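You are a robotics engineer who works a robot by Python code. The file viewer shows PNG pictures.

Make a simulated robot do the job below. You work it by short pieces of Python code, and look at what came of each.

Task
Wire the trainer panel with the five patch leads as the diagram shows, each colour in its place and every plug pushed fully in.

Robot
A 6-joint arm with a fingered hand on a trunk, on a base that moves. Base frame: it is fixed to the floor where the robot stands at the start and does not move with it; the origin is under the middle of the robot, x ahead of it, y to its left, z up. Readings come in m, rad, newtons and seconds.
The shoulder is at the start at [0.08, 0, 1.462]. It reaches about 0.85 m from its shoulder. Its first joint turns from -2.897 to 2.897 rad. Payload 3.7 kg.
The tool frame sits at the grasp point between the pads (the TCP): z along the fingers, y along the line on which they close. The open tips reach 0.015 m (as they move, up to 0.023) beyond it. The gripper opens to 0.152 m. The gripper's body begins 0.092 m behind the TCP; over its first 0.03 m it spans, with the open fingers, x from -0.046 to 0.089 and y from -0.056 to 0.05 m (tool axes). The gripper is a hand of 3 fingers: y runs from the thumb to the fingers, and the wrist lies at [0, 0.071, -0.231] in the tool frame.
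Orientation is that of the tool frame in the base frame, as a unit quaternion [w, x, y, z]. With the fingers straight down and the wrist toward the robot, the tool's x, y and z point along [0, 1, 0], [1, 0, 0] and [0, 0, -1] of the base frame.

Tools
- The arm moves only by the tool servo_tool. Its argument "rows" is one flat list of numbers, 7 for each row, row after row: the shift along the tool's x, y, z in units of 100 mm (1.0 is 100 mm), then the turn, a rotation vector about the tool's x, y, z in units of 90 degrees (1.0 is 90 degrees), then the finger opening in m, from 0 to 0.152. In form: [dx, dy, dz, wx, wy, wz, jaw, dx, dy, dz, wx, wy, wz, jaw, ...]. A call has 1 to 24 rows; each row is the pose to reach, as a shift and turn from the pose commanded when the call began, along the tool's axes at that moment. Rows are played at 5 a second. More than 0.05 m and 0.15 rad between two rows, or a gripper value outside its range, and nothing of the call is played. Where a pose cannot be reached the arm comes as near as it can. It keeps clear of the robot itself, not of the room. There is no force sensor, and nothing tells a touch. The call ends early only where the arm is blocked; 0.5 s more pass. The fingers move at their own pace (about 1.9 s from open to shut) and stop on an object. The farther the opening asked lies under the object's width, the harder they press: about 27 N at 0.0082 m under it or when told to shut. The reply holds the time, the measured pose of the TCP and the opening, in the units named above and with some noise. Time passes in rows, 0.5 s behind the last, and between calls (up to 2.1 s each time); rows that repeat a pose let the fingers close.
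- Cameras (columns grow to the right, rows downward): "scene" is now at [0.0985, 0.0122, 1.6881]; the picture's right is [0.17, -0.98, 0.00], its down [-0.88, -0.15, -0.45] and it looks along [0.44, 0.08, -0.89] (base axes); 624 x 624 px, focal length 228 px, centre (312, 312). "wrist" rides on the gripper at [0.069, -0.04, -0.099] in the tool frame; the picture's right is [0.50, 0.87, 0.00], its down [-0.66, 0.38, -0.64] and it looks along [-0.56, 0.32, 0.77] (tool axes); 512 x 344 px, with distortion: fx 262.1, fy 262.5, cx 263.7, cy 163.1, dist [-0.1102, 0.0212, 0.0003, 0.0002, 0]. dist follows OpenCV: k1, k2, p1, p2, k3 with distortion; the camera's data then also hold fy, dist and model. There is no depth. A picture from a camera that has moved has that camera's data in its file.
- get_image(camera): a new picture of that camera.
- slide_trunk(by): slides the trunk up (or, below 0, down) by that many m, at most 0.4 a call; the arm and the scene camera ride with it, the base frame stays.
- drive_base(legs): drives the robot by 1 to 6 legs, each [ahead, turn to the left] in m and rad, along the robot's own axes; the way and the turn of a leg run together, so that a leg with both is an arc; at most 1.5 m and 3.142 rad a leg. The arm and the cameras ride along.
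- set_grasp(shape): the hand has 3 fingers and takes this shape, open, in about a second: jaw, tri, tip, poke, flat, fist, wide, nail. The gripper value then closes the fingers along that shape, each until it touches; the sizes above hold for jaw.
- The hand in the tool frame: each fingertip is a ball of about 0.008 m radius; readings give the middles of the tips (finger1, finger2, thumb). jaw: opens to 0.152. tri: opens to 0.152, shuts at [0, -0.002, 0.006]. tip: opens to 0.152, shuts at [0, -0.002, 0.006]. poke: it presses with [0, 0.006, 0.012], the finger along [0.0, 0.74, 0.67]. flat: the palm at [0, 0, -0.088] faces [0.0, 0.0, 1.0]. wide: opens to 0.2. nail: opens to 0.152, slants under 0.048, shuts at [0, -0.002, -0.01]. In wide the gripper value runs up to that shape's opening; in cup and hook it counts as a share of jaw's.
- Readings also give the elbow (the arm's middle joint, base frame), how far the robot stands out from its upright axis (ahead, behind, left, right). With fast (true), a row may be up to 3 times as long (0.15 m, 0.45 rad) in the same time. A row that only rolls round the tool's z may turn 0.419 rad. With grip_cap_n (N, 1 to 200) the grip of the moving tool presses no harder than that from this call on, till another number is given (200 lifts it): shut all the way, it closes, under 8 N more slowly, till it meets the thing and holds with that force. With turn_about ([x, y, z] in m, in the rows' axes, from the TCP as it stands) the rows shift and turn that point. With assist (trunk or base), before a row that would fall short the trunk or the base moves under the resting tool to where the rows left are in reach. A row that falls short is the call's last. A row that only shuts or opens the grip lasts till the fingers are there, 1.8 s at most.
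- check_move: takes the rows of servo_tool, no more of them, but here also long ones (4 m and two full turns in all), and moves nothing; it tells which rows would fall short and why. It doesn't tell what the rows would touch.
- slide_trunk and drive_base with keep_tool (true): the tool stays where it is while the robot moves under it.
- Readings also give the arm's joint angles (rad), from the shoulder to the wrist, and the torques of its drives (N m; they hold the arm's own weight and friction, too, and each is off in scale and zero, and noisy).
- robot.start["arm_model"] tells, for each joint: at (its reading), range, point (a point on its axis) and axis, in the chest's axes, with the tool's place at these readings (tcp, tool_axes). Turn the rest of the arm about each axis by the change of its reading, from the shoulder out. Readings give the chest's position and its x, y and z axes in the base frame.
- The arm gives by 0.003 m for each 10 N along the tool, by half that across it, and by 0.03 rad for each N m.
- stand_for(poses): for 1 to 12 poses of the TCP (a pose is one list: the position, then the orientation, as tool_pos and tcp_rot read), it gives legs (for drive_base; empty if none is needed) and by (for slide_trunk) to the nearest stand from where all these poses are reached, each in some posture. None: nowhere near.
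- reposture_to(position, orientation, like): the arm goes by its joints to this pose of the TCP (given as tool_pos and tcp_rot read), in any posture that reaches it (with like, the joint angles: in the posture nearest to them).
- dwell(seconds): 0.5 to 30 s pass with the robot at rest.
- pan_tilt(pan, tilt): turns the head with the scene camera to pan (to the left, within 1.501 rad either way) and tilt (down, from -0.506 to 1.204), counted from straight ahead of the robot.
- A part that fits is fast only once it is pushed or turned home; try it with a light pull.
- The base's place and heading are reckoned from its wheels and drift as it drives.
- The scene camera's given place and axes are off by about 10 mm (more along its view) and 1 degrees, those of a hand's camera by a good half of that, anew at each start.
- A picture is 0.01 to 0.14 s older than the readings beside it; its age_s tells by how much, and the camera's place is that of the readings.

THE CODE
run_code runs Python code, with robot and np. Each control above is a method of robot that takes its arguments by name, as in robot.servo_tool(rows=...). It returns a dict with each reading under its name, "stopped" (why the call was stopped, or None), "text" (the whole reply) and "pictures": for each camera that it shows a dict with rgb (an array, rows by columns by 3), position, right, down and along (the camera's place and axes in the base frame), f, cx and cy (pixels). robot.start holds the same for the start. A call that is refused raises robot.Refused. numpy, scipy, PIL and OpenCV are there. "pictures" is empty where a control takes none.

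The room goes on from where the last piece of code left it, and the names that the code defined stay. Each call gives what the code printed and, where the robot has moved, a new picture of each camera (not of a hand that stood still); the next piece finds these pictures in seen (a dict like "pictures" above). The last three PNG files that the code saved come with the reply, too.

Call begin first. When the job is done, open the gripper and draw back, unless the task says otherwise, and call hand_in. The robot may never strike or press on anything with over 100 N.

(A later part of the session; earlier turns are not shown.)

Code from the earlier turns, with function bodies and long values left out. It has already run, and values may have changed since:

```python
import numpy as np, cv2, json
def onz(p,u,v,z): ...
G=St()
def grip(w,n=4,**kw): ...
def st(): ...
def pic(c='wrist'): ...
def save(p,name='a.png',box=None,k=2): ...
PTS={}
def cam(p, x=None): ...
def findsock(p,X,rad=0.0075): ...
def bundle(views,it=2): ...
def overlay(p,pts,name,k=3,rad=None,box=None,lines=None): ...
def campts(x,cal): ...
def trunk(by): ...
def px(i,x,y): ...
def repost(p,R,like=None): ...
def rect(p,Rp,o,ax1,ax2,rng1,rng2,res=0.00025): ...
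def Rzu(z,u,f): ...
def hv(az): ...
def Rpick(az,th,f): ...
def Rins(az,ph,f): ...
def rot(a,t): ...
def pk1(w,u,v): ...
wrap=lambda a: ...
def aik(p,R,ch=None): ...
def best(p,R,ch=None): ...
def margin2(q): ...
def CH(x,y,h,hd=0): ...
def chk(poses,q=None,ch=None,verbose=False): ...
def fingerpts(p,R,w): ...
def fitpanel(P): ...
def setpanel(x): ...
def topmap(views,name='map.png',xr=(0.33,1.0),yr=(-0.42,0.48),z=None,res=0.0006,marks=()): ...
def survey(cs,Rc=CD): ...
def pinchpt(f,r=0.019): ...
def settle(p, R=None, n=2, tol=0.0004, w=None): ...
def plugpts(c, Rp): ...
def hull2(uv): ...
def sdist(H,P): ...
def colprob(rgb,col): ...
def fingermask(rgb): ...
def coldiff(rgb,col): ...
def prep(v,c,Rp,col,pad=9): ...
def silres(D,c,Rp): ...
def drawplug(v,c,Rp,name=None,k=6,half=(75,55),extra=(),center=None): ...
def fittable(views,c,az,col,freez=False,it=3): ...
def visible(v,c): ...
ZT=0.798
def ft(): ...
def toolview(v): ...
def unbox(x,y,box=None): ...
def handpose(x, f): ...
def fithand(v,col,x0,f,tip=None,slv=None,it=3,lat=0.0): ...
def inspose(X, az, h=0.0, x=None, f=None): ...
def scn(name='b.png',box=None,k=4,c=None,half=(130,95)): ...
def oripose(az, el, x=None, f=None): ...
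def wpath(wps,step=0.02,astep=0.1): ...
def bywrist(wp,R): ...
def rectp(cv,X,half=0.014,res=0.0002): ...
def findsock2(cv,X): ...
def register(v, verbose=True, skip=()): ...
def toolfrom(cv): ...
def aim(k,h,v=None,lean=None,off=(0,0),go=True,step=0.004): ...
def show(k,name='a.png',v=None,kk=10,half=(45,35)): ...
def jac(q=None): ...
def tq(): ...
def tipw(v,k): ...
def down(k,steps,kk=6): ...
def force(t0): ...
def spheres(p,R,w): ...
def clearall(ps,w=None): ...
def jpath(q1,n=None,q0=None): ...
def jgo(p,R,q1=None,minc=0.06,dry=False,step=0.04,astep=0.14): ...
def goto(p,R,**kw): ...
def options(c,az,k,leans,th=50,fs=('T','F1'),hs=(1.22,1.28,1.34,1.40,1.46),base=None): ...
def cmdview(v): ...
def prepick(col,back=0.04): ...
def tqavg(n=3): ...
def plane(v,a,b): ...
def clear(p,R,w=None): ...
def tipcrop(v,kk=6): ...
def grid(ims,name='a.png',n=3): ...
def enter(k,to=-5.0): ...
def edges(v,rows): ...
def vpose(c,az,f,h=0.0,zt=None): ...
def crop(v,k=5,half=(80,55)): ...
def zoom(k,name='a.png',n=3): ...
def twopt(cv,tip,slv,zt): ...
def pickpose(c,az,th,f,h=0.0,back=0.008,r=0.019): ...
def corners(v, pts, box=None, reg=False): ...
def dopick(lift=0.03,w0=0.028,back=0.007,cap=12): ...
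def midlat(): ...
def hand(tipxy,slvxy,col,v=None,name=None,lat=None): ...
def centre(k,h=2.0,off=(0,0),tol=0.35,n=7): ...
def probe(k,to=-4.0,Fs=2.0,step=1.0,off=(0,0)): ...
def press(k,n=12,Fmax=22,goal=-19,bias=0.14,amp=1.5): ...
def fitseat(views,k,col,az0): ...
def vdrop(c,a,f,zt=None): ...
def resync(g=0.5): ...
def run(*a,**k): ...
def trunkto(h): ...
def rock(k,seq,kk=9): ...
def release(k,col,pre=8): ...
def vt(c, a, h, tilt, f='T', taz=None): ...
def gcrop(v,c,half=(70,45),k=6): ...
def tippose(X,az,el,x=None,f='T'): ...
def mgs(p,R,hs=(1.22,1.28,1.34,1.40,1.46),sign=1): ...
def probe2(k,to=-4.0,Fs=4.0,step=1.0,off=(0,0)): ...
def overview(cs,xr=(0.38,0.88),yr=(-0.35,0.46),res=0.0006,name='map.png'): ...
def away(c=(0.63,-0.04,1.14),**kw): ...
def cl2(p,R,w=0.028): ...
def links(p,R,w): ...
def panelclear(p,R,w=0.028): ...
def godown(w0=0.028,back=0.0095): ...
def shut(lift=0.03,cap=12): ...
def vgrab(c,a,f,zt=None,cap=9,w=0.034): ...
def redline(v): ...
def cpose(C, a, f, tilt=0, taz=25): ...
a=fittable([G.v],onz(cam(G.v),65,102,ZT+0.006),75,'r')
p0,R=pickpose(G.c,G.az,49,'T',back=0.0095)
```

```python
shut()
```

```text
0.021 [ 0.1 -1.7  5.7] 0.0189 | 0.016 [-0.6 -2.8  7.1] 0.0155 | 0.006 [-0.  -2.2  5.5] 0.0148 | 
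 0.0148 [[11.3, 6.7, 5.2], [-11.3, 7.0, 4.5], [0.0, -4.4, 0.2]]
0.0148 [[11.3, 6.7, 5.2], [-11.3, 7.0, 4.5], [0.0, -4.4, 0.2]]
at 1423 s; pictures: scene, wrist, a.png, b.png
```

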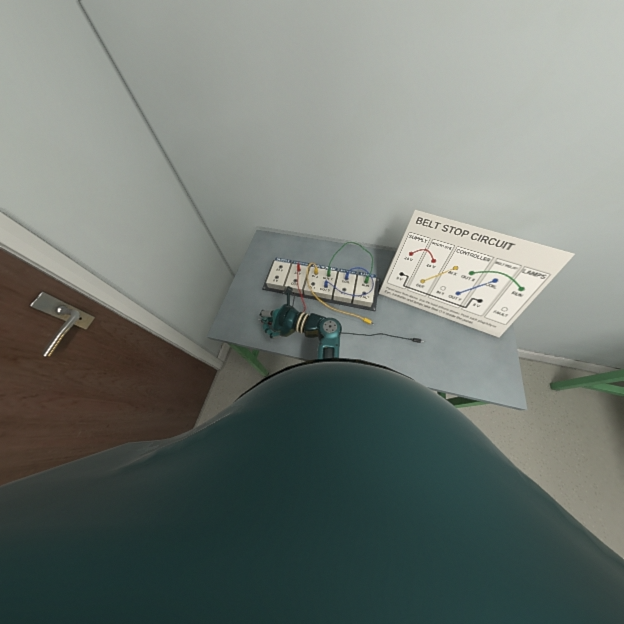

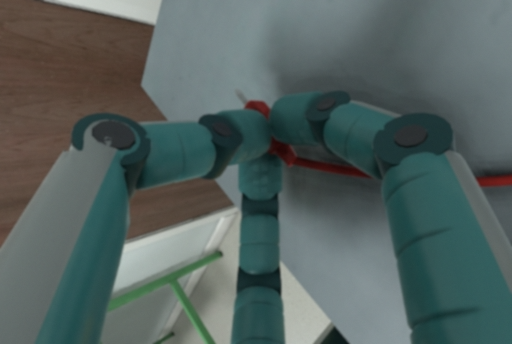

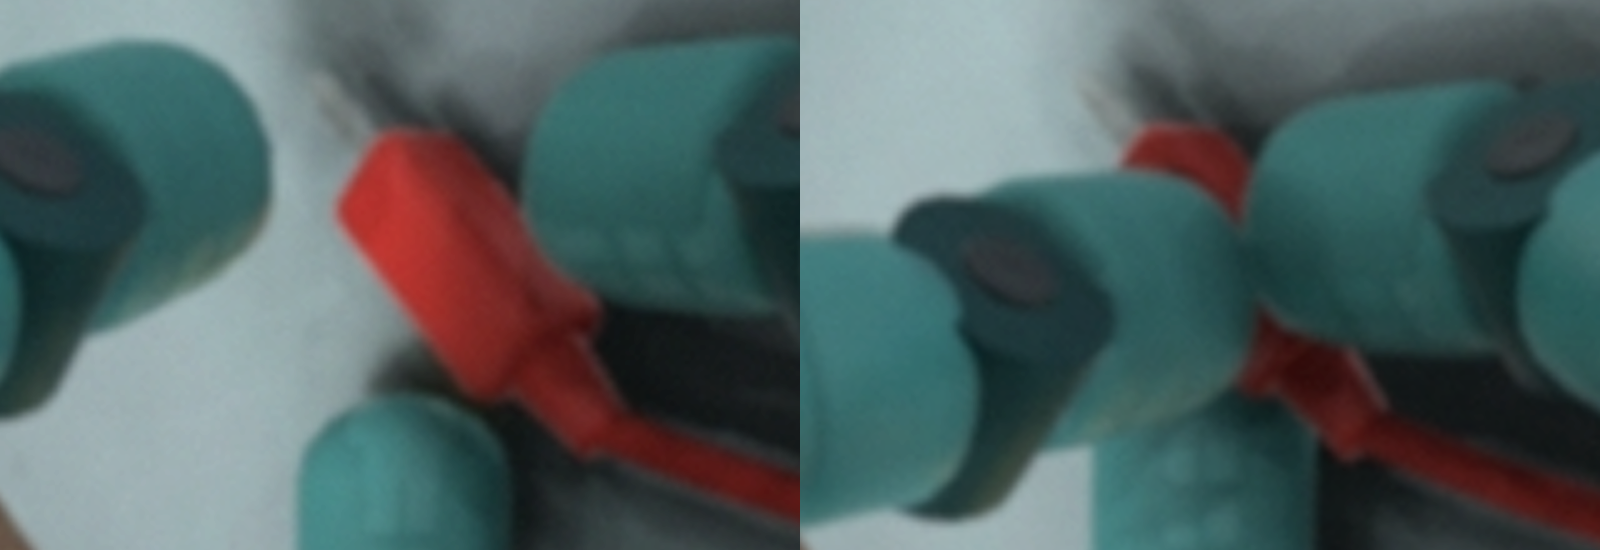

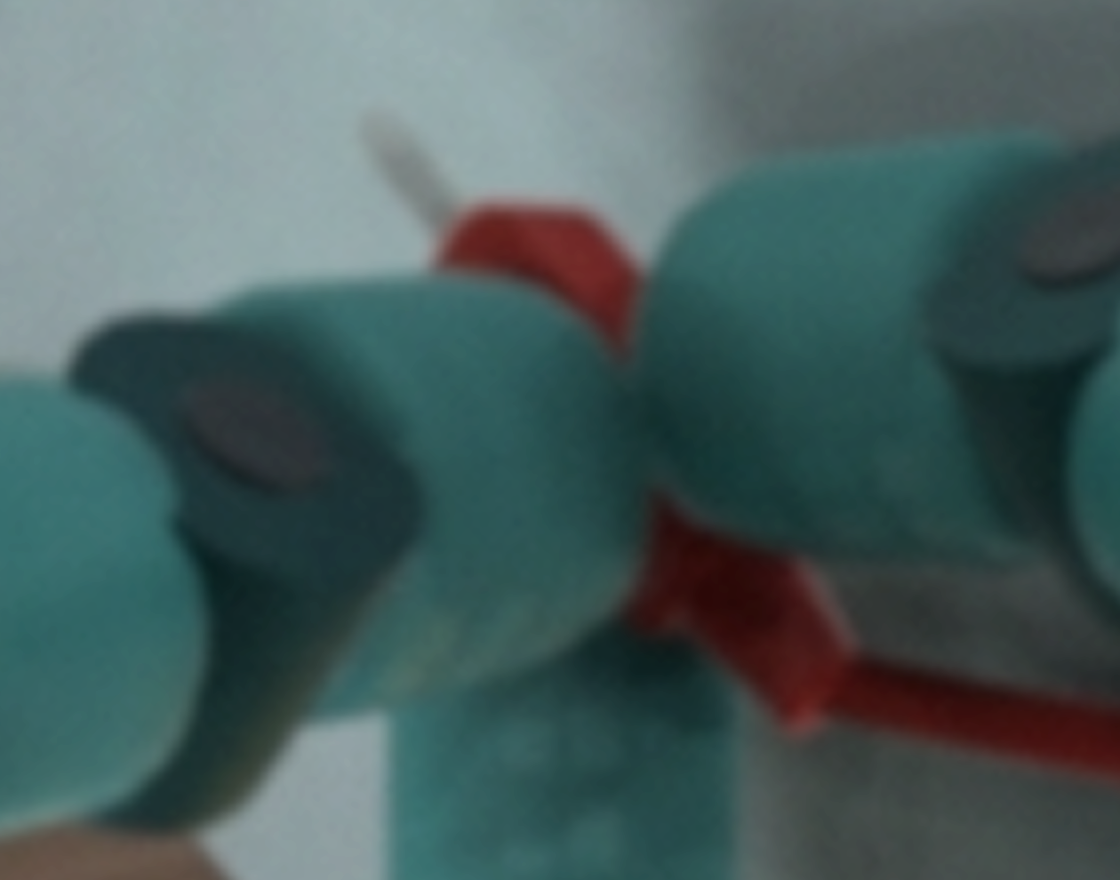

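```python
hand((388,140),(828,692),'r',name='a.png')
G.lean=195;k='S24'
WP=[((0.52,0.30,0.88),85,5),((0.55,0.31,0.89),110,40),((0.60,0.33,0.90),150,70),((0.66,0.37,0.90),190,92),((0.74,0.385,0.93),205,110),((0.83,0.33,0.94),205,125),((0.84,0.25,0.91),200,120),((0.79,0.25,0.885),197,105),((0.735,0.254,0.87),195,90),(PTS[k]-[0,0,0.018],195,90)]
for X,az_,el in WP:
    pp=tippose(X,az_,el);print(X,az_,el,mgs(*pp,hs=(1.34,1.38,1.42,1.46)),{k_:round(float(v_),3) for k_,v_ in clear(*pp,0.012).items() if k_ in('panel','wall','left')})
```

```text
in hand [-0.  -2.3 16.5 39.9 -0.1  0.3] [238.0625  92.0625] [293.0625 161.0625] lat 0.0
(0.52, 0.3, 0.88) 85 5 [(0.66, 1.7, 1.7), (0.68, 1.5, 1.6), (0.69, 1.3, 1.4), (0.69, 1.1, 1.2)] {'panel': 0.099, 'wall': 0.328, 'left': 0.309}
(0.55, 0.31, 0.89) 110 40 [(0.22, 1.5, 1.9), (0.3, 1.4, 1.8), (0.39, 1.2, 1.7), (0.5, 1.1, 1.6)] {'panel': 0.098, 'wall': 0.293, 'left': 0.237}
(0.6, 0.33, 0.9) 150 70 [(-0.0, 1.1, 1.3), (0.12, 1.0, 1.3), (0.27, 0.8, 1.2), (0.46, 0.6, 1.2)] {'panel': 0.097, 'wall': 0.294, 'left': 0.144}
(0.66, 0.37, 0.9) 190 92 [(0.12, 1.2, 0.6), (0.26, 1.1, 0.6), (0.41, 0.9, 0.6), (0.6, 0.7, 0.6)] {'panel': 0.097, 'wall': 0.269, 'left': 0.152}
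(0.74, 0.385, 0.93) 205 110 [(0.45, 1.2, 0.2), (0.59, 1.1, 0.2), (0.74, 1.0, 0.2), (0.7, 0.7, 0.3)] {'panel': 0.096, 'wall': 0.196, 'left': 0.181}
(0.83, 0.33, 0.94) 205 125 [(0.88, 1.1, 0.1), (0.92, 1.0, 0.1), (0.67, 0.7, 0.1), None] {'panel': 0.069, 'wall': 0.113, 'left': 0.239}
(0.84, 0.25, 0.91) 200 120 [(0.8, 1.1, 0.0), (0.94, 1.0, 0.0), (0.7, 0.7, 0.0), None] {'panel': 0.047, 'wall': 0.103, 'left': 0.304}
(0.79, 0.25, 0.885) 197 105 [(0.46, 1.2, 0.1), (0.61, 1.0, 0.1), (0.78, 0.8, 0.1), (0.47, 0.5, 0.1)] {'panel': 0.045, 'wall': 0.145, 'left': 0.293}
(0.735, 0.254, 0.87) 195 90 [(0.18, 1.1, 0.2), (0.32, 1.0, 0.2), (0.49, 0.8, 0.2), (0.44, 0.5, 0.2)] {'panel': 0.039, 'wall': 0.192, 'left': 0.279}
[0.7321 0.2546 0.8244] 195 90 [(0.33, 1.0, 0.2), (0.51, 0.8, 0.2), (0.41, 0.4, 0.2), None] {'panel': -0.007, 'wall': 0.195, 'left': 0.278}
at 1423 s; pictures: a.png
```

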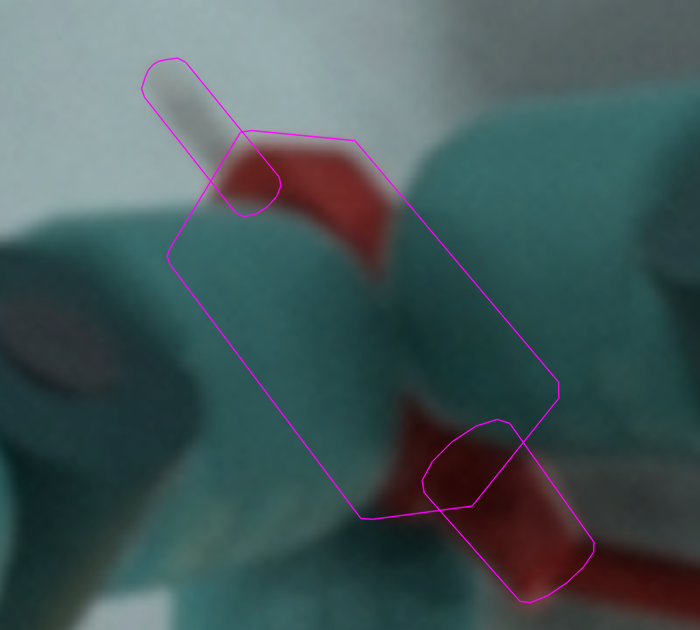

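```python
run([tippose(*WP[0])],step=0.012,minc=0.01);trunkto(1.385)
run([tippose(*x_) for x_ in WP[1:6]],step=0.012,astep=0.08,minc=0.03);i1=pic()['rgb']
run([tippose(*x_) for x_ in WP[6:7]],step=0.010,astep=0.08,minc=0.03);i2=pic()['rgb'];print(G.r['width'],ft())
save(np.vstack([i1,i2]),'a.png',k=1);s=scn('b.png',c=np.array([0.72,0.22,0.87]),half=(70,55),k=7)
```

```text
n 5 margin 0.66 jump 0.05 [-0.16  0.06  0.    1.67  1.44 -1.35  1.75] {'table': 0.038, 'panel': 0.099, 'card': 0.268, 'wall': 0.328, 'left': 0.311}
trunk 1.3839 margin 0.66 [-0.8  0.6 -0.3]
n 47 margin 0.13 jump 0.07 [-0.49  0.63  0.    0.93 -0.04 -0.96  0.06] {'table': 0.079, 'panel': 0.071, 'card': 0.286, 'wall': 0.115, 'left': 0.14}
n 9 margin 0.91 jump 0.01 [-0.37  0.6   0.    0.96 -0.01 -1.04  0.02] {'table': 0.093, 'panel': 0.048, 'card': 0.316, 'wall': 0.104, 'left': 0.247}
0.0148 [[11.3, 6.7, 5.2], [-11.3, 7.0, 4.5], [0.0, -4.4, 0.2]]
at 1438 s; pictures: scene, wrist, a.png, b.png
```

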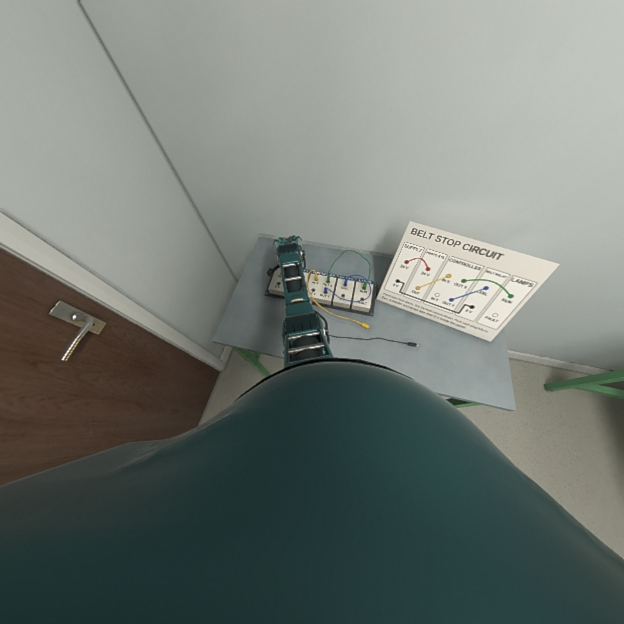

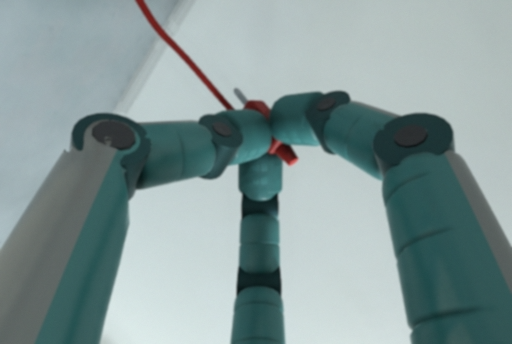

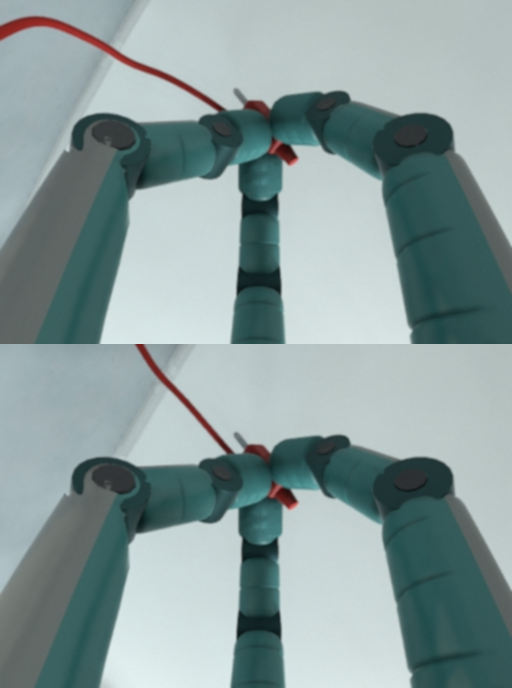

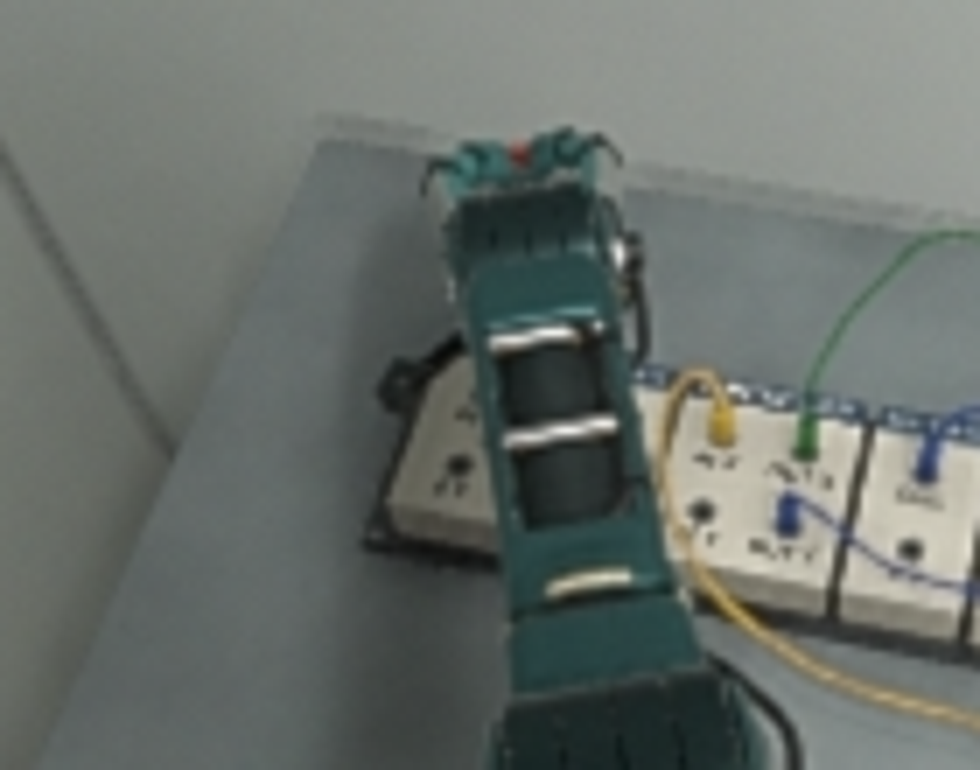

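```python
run([tippose(*WP[7])],step=0.008,astep=0.06,minc=0.02);i1=pic()['rgb']
run([tippose(*WP[8])],step=0.008,astep=0.06,minc=0.02);G.v=pic();print(G.r['width'],ft())
save(np.vstack([i1,G.v['rgb']]),'a.png',k=1);save(crop(G.v,k=8,half=(70,55)),'b.png',k=1)
```

```text
n 6 margin 0.62 jump 0.06 [-0.42  0.61  0.    1.03 -0.04 -1.39  0.12] {'table': 0.09, 'panel': 0.046, 'card': 0.318, 'wall': 0.112, 'left': 0.293}
n 6 margin 0.33 jump 0.05 [-0.46  0.68  0.    0.99 -0.   -1.67  0.2 ] {'table': 0.085, 'panel': 0.04, 'card': 0.333, 'wall': 0.154, 'left': 0.279}
0.0148 [[11.3, 6.7, 5.2], [-11.3, 7.0, 4.5], [0.0, -4.4, 0.2]]
at 1442 s; pictures: scene, wrist, a.png, b.png
```

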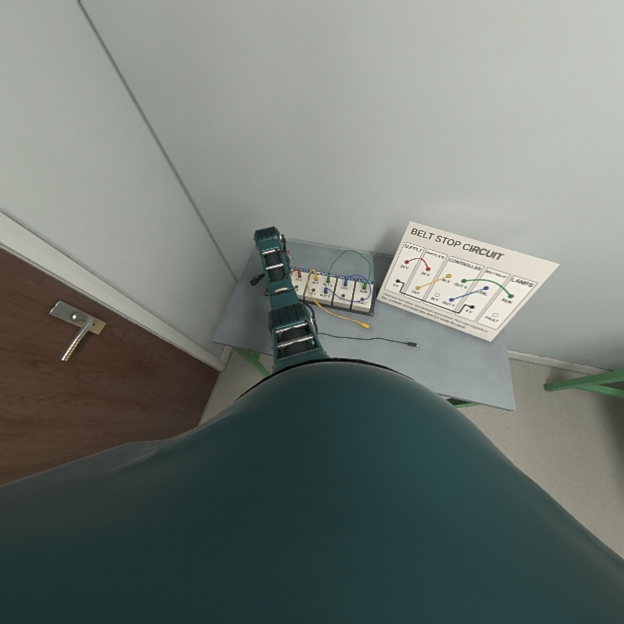

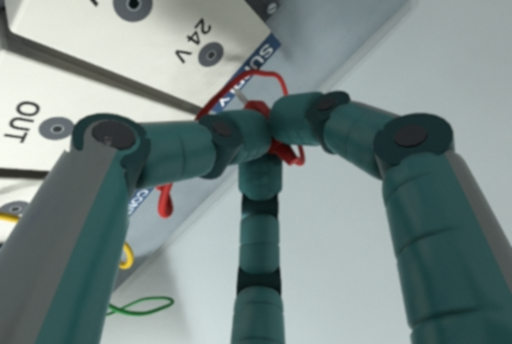

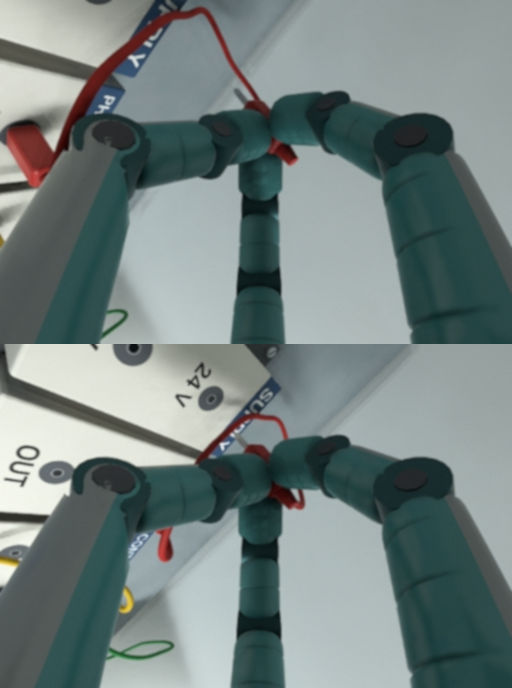

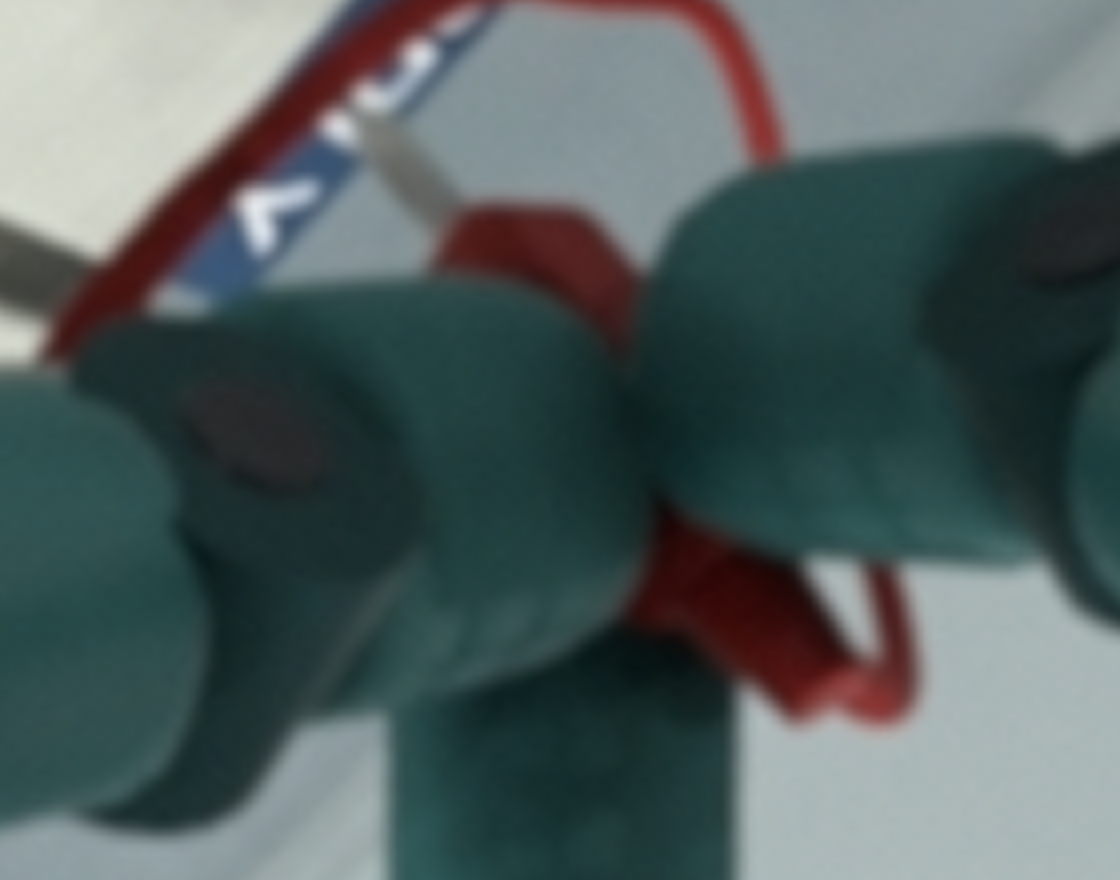

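```python
aim(k,0.016);aim(k,0.011);G.v=pic();save(crop(G.v,k=8,half=(70,55)),'b.png',k=1)
```

```text
reg [('S24', 72, 7.8), ('S0', 36, 7.9), ('POUT', 57, 7.8)] [-0.42 -0.85  0.27 -0.43 -0.71  0.15] res 0.4
tip now [ 1.93 -1.82 28.57] axis [ 0.001 -0.002 -1.   ]
reg [('S24', 72, 7.8), ('S0', 56, 7.9), ('POUT', 39, 7.9)] [ 0.03  0.44  0.3   0.96 -1.49  1.32] res 0.4
tip now [ 1.49  0.99 16.43] axis [ 0.002 -0.002 -1.   ]
at 1444 s; pictures: scene, wrist, b.png
```

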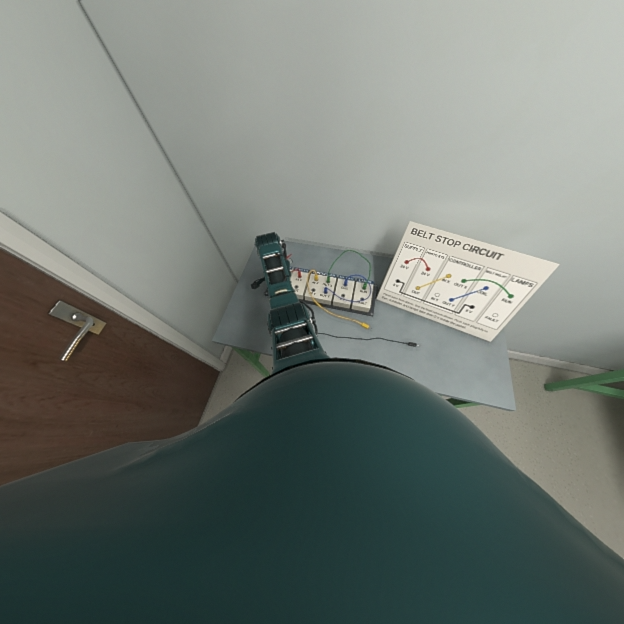

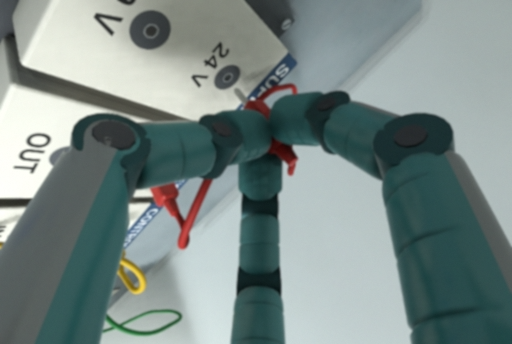

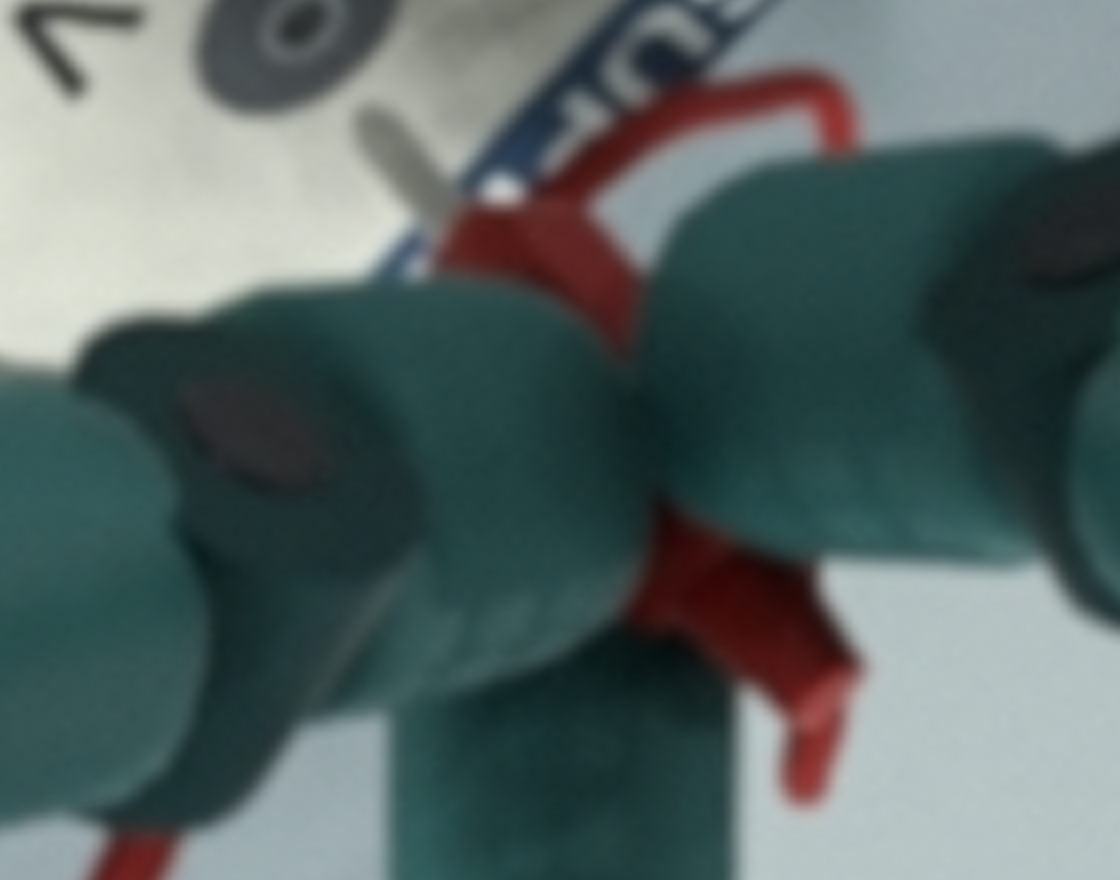

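```python
hand((382,133),(828,690),'k')
aim(k,0.007);aim(k,0.004);centre(k,n=4);G.t0=tqavg(2);probe2(k);zoom(k,'b.png',2)
```

```text
in hand [-0.1 -2.1 16.7 40.9 -0.6  0. ] [237.3125  91.1875] [293.0625 160.8125] lat 0.0
reg [('S24', 72, 7.8), ('S0', 72, 7.9)] [-1.13  0.54  0.12  0.17  0.17  1.34] res 0.3
tip now [-0.91 -0.2  10.23] axis [-0.018  0.001 -1.   ]
reg [('S24', 72, 7.8), ('S0', 72, 7.9)] [-1.54  1.17 -0.    0.41  0.11  0.51] res 0.1
tip now [0.31 0.31 6.93] axis [-0.003  0.003 -1.   ]
c [-1.3 -0.4  4.1] c [0.6 0.1 2.8] c [0.1 0.1 2.4] 
[0.2 0.  2.4] [-0.1 -0.1  0.4]
[0.2 0.1 1.2] [-0.3 -0.   0.2]
[ 0.5  0.2 -0. ] [ 1.1  0.2 -1.9]
[ 0.6 -0.7 -1. ] [-0.5 -0.1  0.6]
[-0.4  0.2 -2. ] [-0.5 -0.2  1.1]
[-0.  -0.1 -3.4] [ 0.2 -0.   0.9]
[-0.1 -0.  -3.7] [-0.3 -0.4  2.5]
[-0.1 -0.  -4.2] [ 0.2 -0.1  1.9]
camera dir [-0.78  0.22  0.59] plan: up=+x, left=+y, 30px/mm
at 1451 s; pictures: scene, wrist, a.png, b.png
```

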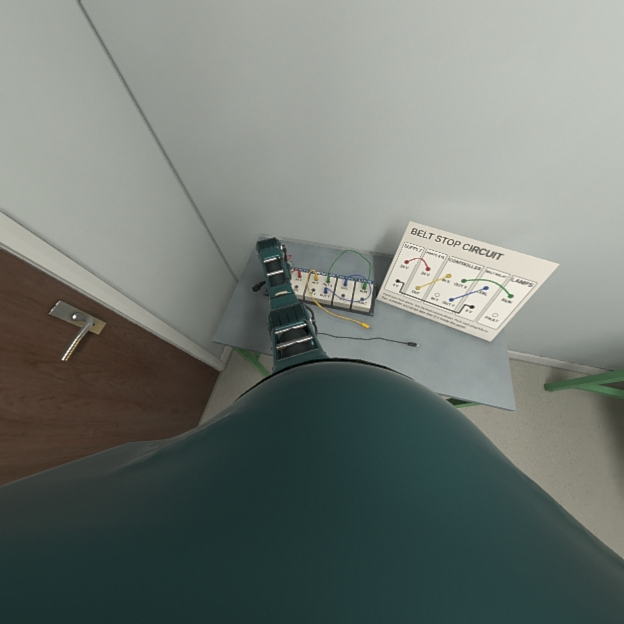

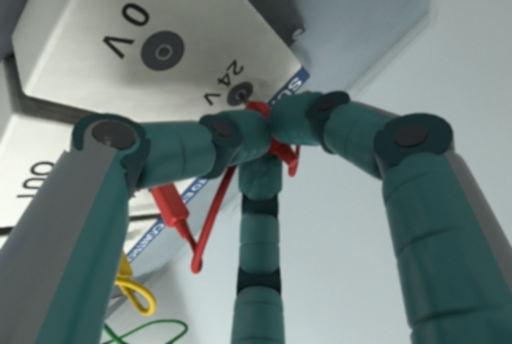

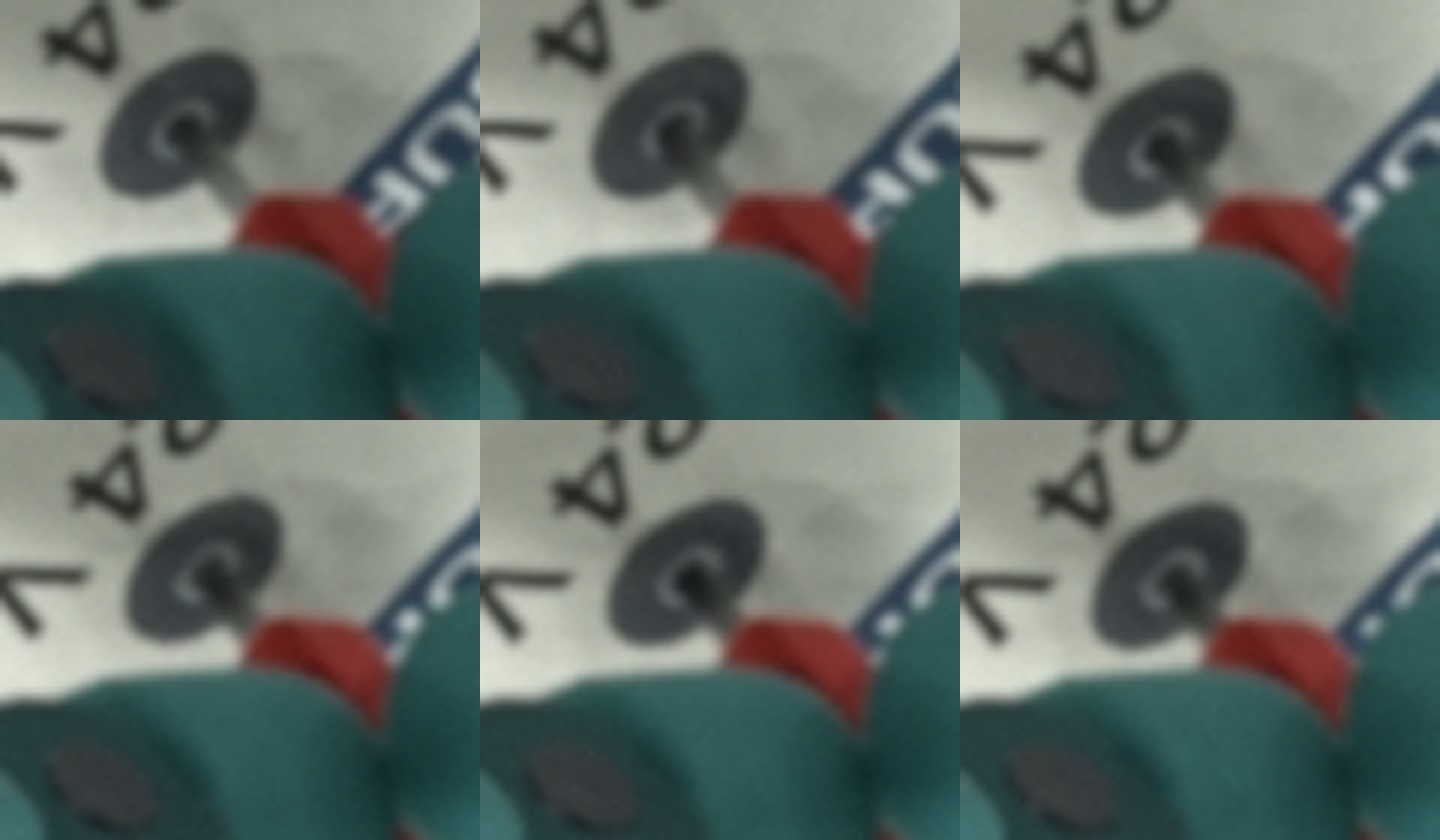

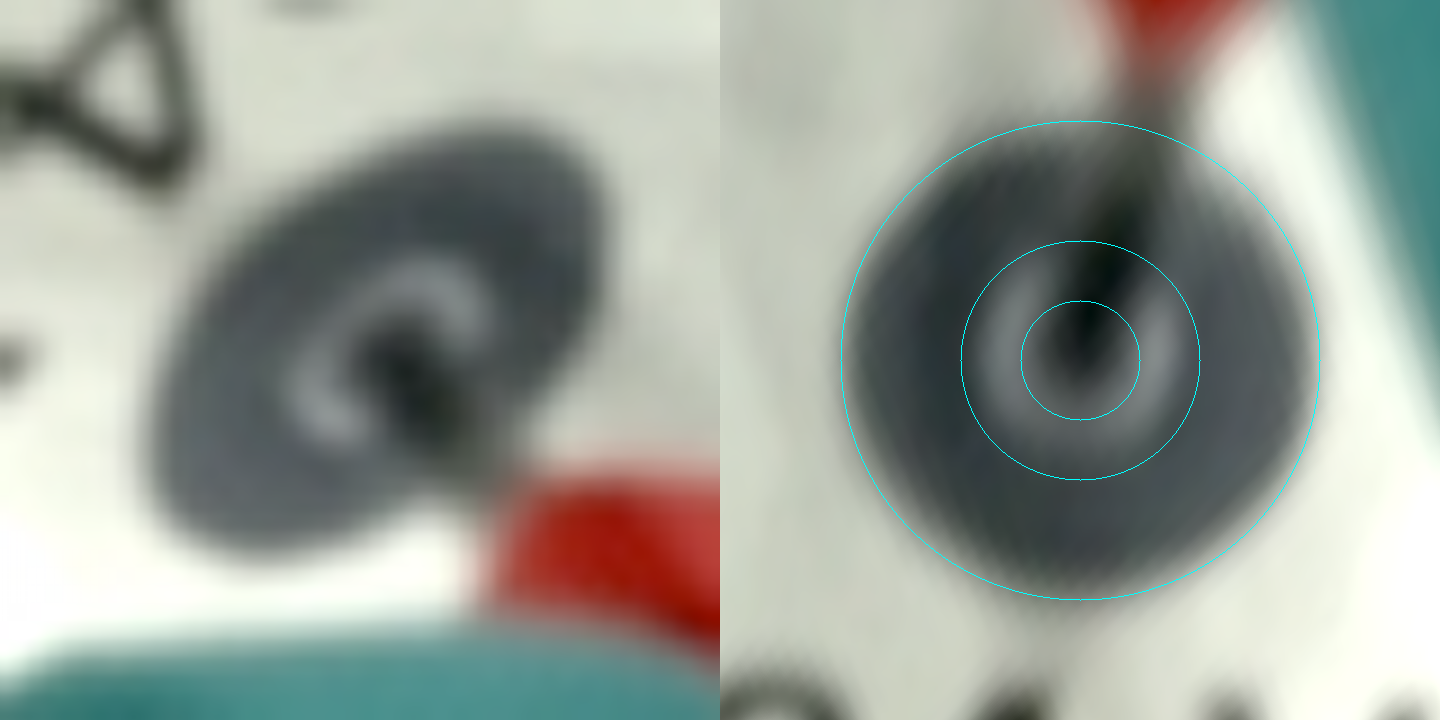

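```python
print(k)
press(k,4,Fmax=14);grip(0.003,2,grip_cap_n=19);press(k,14,Fmax=22,goal=-15.3)
```

```text
S24
0 [-0.1 -0.  -4.2] [ 0.2 -0.1  1.9] 0.0148
1 [-0.4 -0.  -4.8] [-0.6 -0.4  4.5] 0.0148
2 [-0.1  0.1 -5.8] [-1.6 -0.7  7. ] 0.0148
3 [-0.5 -0.  -8.4] [-0.6 -0.8  5.4] 0.0148
[[11.3, 6.7, 5.2], [-11.5, 6.8, 5.2], [0.0, -4.4, 0.2]]
0 [-0.3  0.  -9.7] [-0.8 -0.5  8.1] 0.014
1 [ -0.1   0.4 -10.4] [-1.7 -0.9 10.2] 0.0138
2 [  0.3   0.3 -10.9] [-3.3 -0.7 12.8] 0.0132
3 [ -0.3   0.9 -11.8] [-2.5 -1.8 15.1] 0.0132
4 [ -0.5   0.2 -15.2] [-2.5 -0.7 14.9] 0.0128
5 [ -0.1  -0.4 -15.8] [-2.9  0.2 16.9] 0.0121
[[10.9, 6.2, 4.3], [-11.2, 5.5, 5.3], [-0.8, -0.1, -1.0]]
at 1457 s; pictures: scene, wrist, a.png
```

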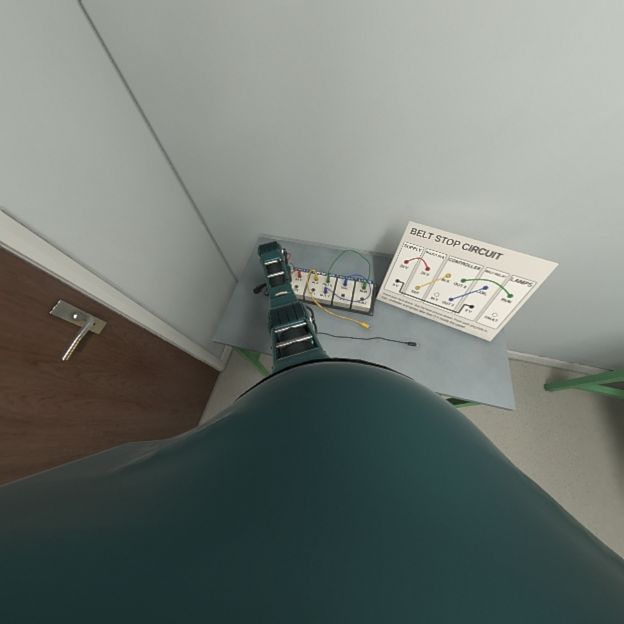

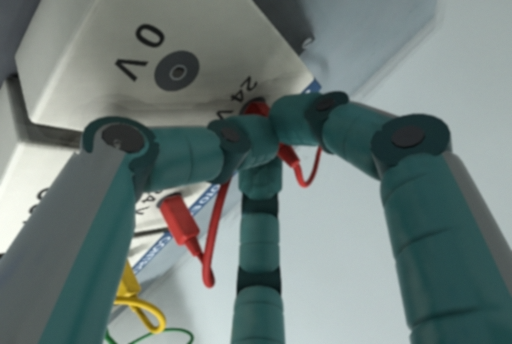

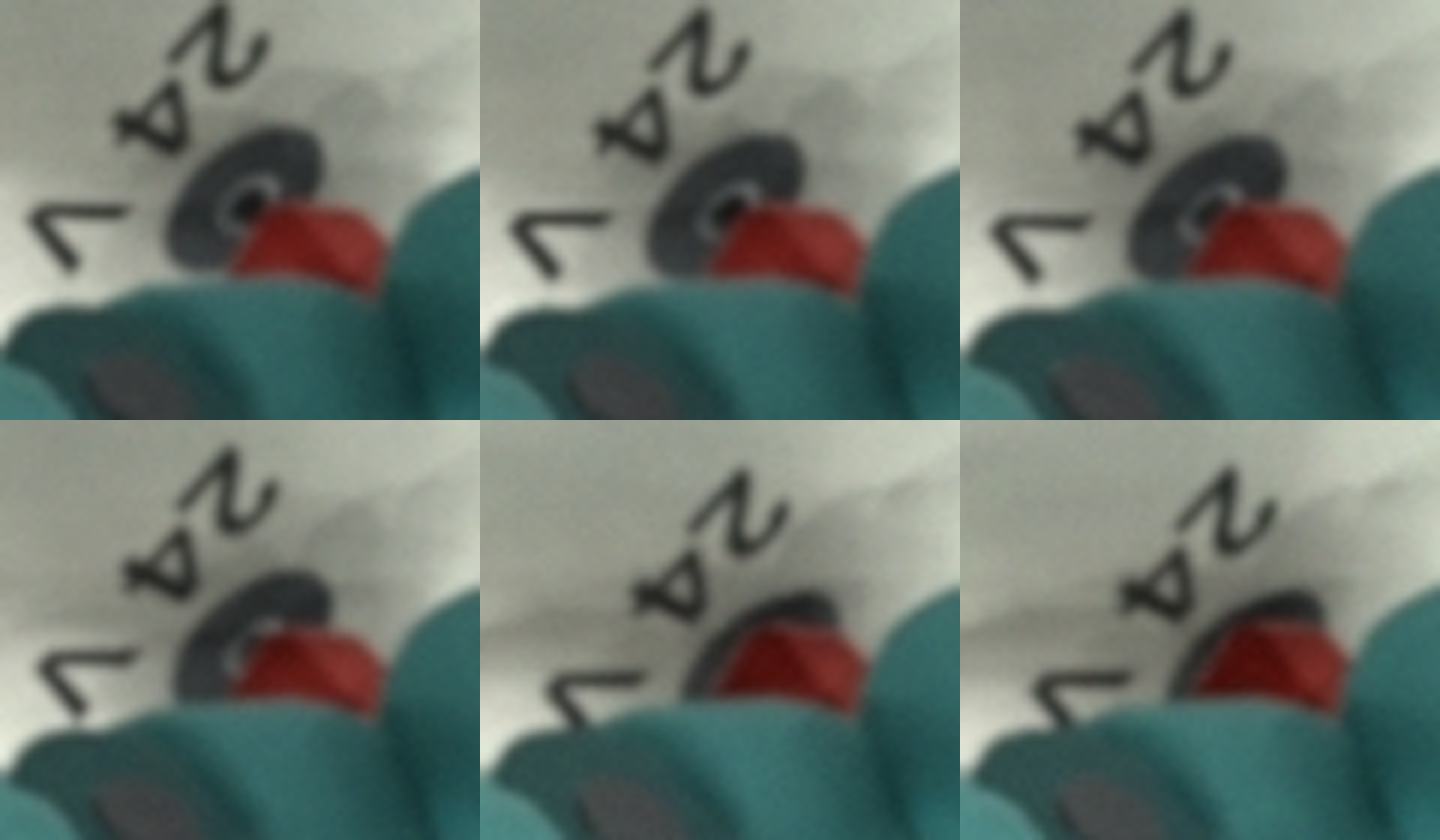

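```python
F=force(G.t0)[2];print(F);e=max(0,(17-F)/3.5);rock(k,[(0,0,-1.5-e*0.5),(1,0,-2.5-e),(0,1,-3-e),(-1,0,-3-e),(0,-1,-3-e),(0,0,-2-e)])
```

```text
16.431929692908696
(0, 0, np.float64(-1.5811529010130434)) [  0.3  -0.  -16.2] [-2.2 -1.8 17.5]
(1, 0, np.float64(-2.662305802026087)) [  0.5   0.1 -16.3] [-3.7 -1.1 18.4]
(0, 1, np.float64(-3.162305802026087)) [  0.5   0.1 -16.3] [-3.8 -3.  20.5]
(-1, 0, np.float64(-3.162305802026087)) [  0.5   0.1 -16.4] [-1.6 -2.  19.4]
(0, -1, np.float64(-3.162305802026087)) [  0.5   0.1 -16.4] [-2.2 -0.8 18.2]
(0, 0, np.float64(-2.162305802026087)) [  0.4   0.1 -16.2] [-2.5 -1.5 17.4]
at 1460 s; pictures: scene, wrist, a.png
```

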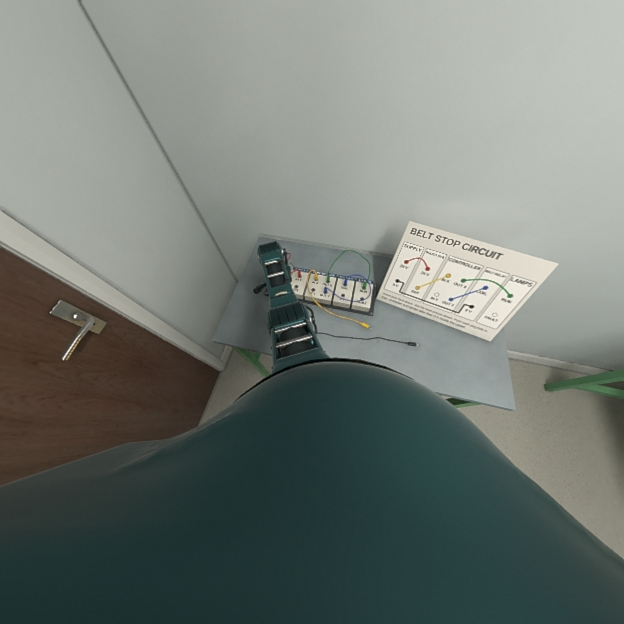

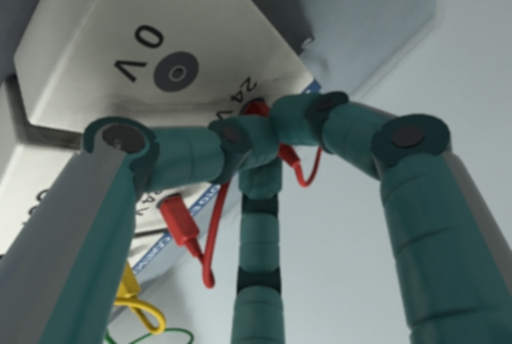

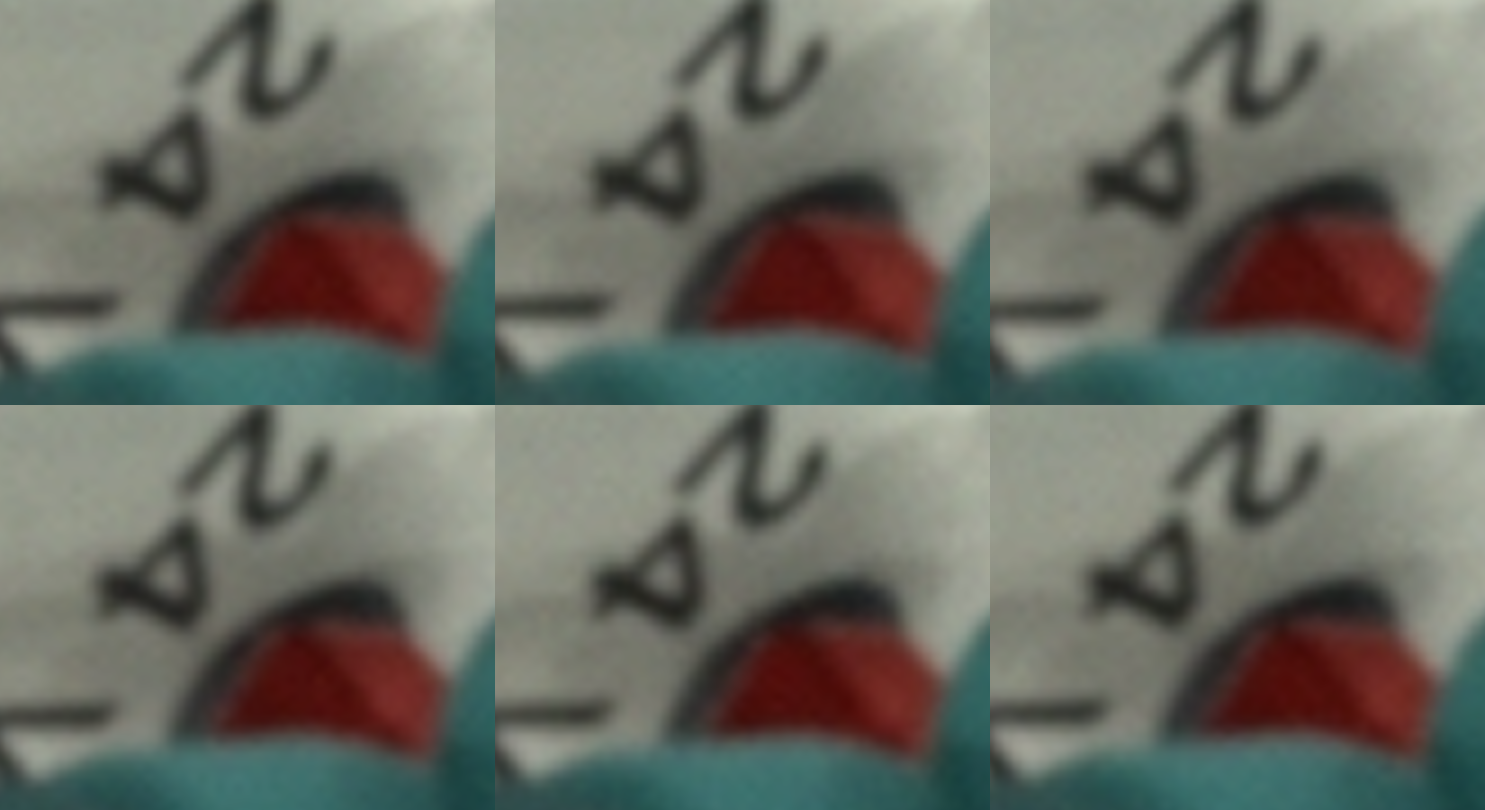

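```python
release(k,'r')
import inspect
```

```text
unloaded [ -0.2   0.1 -15.3] [ 0.1 -0.6  8.8] [[10.9, 6.2, 4.3], [-11.1, 7.0, 5.3], [-0.1, -0.3, -0.6]]
cap6 [ -0.5  -0.2 -15.1] [-1.1 -0.9 10.4] [[12.4, 5.9, 4.6], [-12.1, 6.9, 6.0], [-0.2, -6.4, 2.6]]
cap2 [ -0.9  -0.6 -17.4] [-1.  -0.8  7.4] [[11.6, 6.9, 5.6], [-11.7, 6.8, 6.4], [0.1, -9.1, 4.9]]
open [ -0.6   0.2 -13.9] [1.9 1.2 5.2] [[17.2, 10.4, 6.0], [-15.7, 11.0, 5.6], [0.3, -18.0, 5.1]]
up [-3.2 -0.8 -2.6] [-0.4  0.   0.9] [[17.8, 11.5, 5.9], [-18.2, 10.3, 5.5], [0.4, -25.6, 6.5]]
back [-15.8  -3.8  15.6] [0.  0.1 0.9] [[21.9, 12.9, 5.8], [-22.4, 12.2, 6.8], [0.2, -24.8, 6.1]]
seat fit: gap mm 1.09 [  0.   -0.    1.1 194.9  -0.3  -0. ]
at 1470 s; pictures: scene, wrist, b.png, a.png
```

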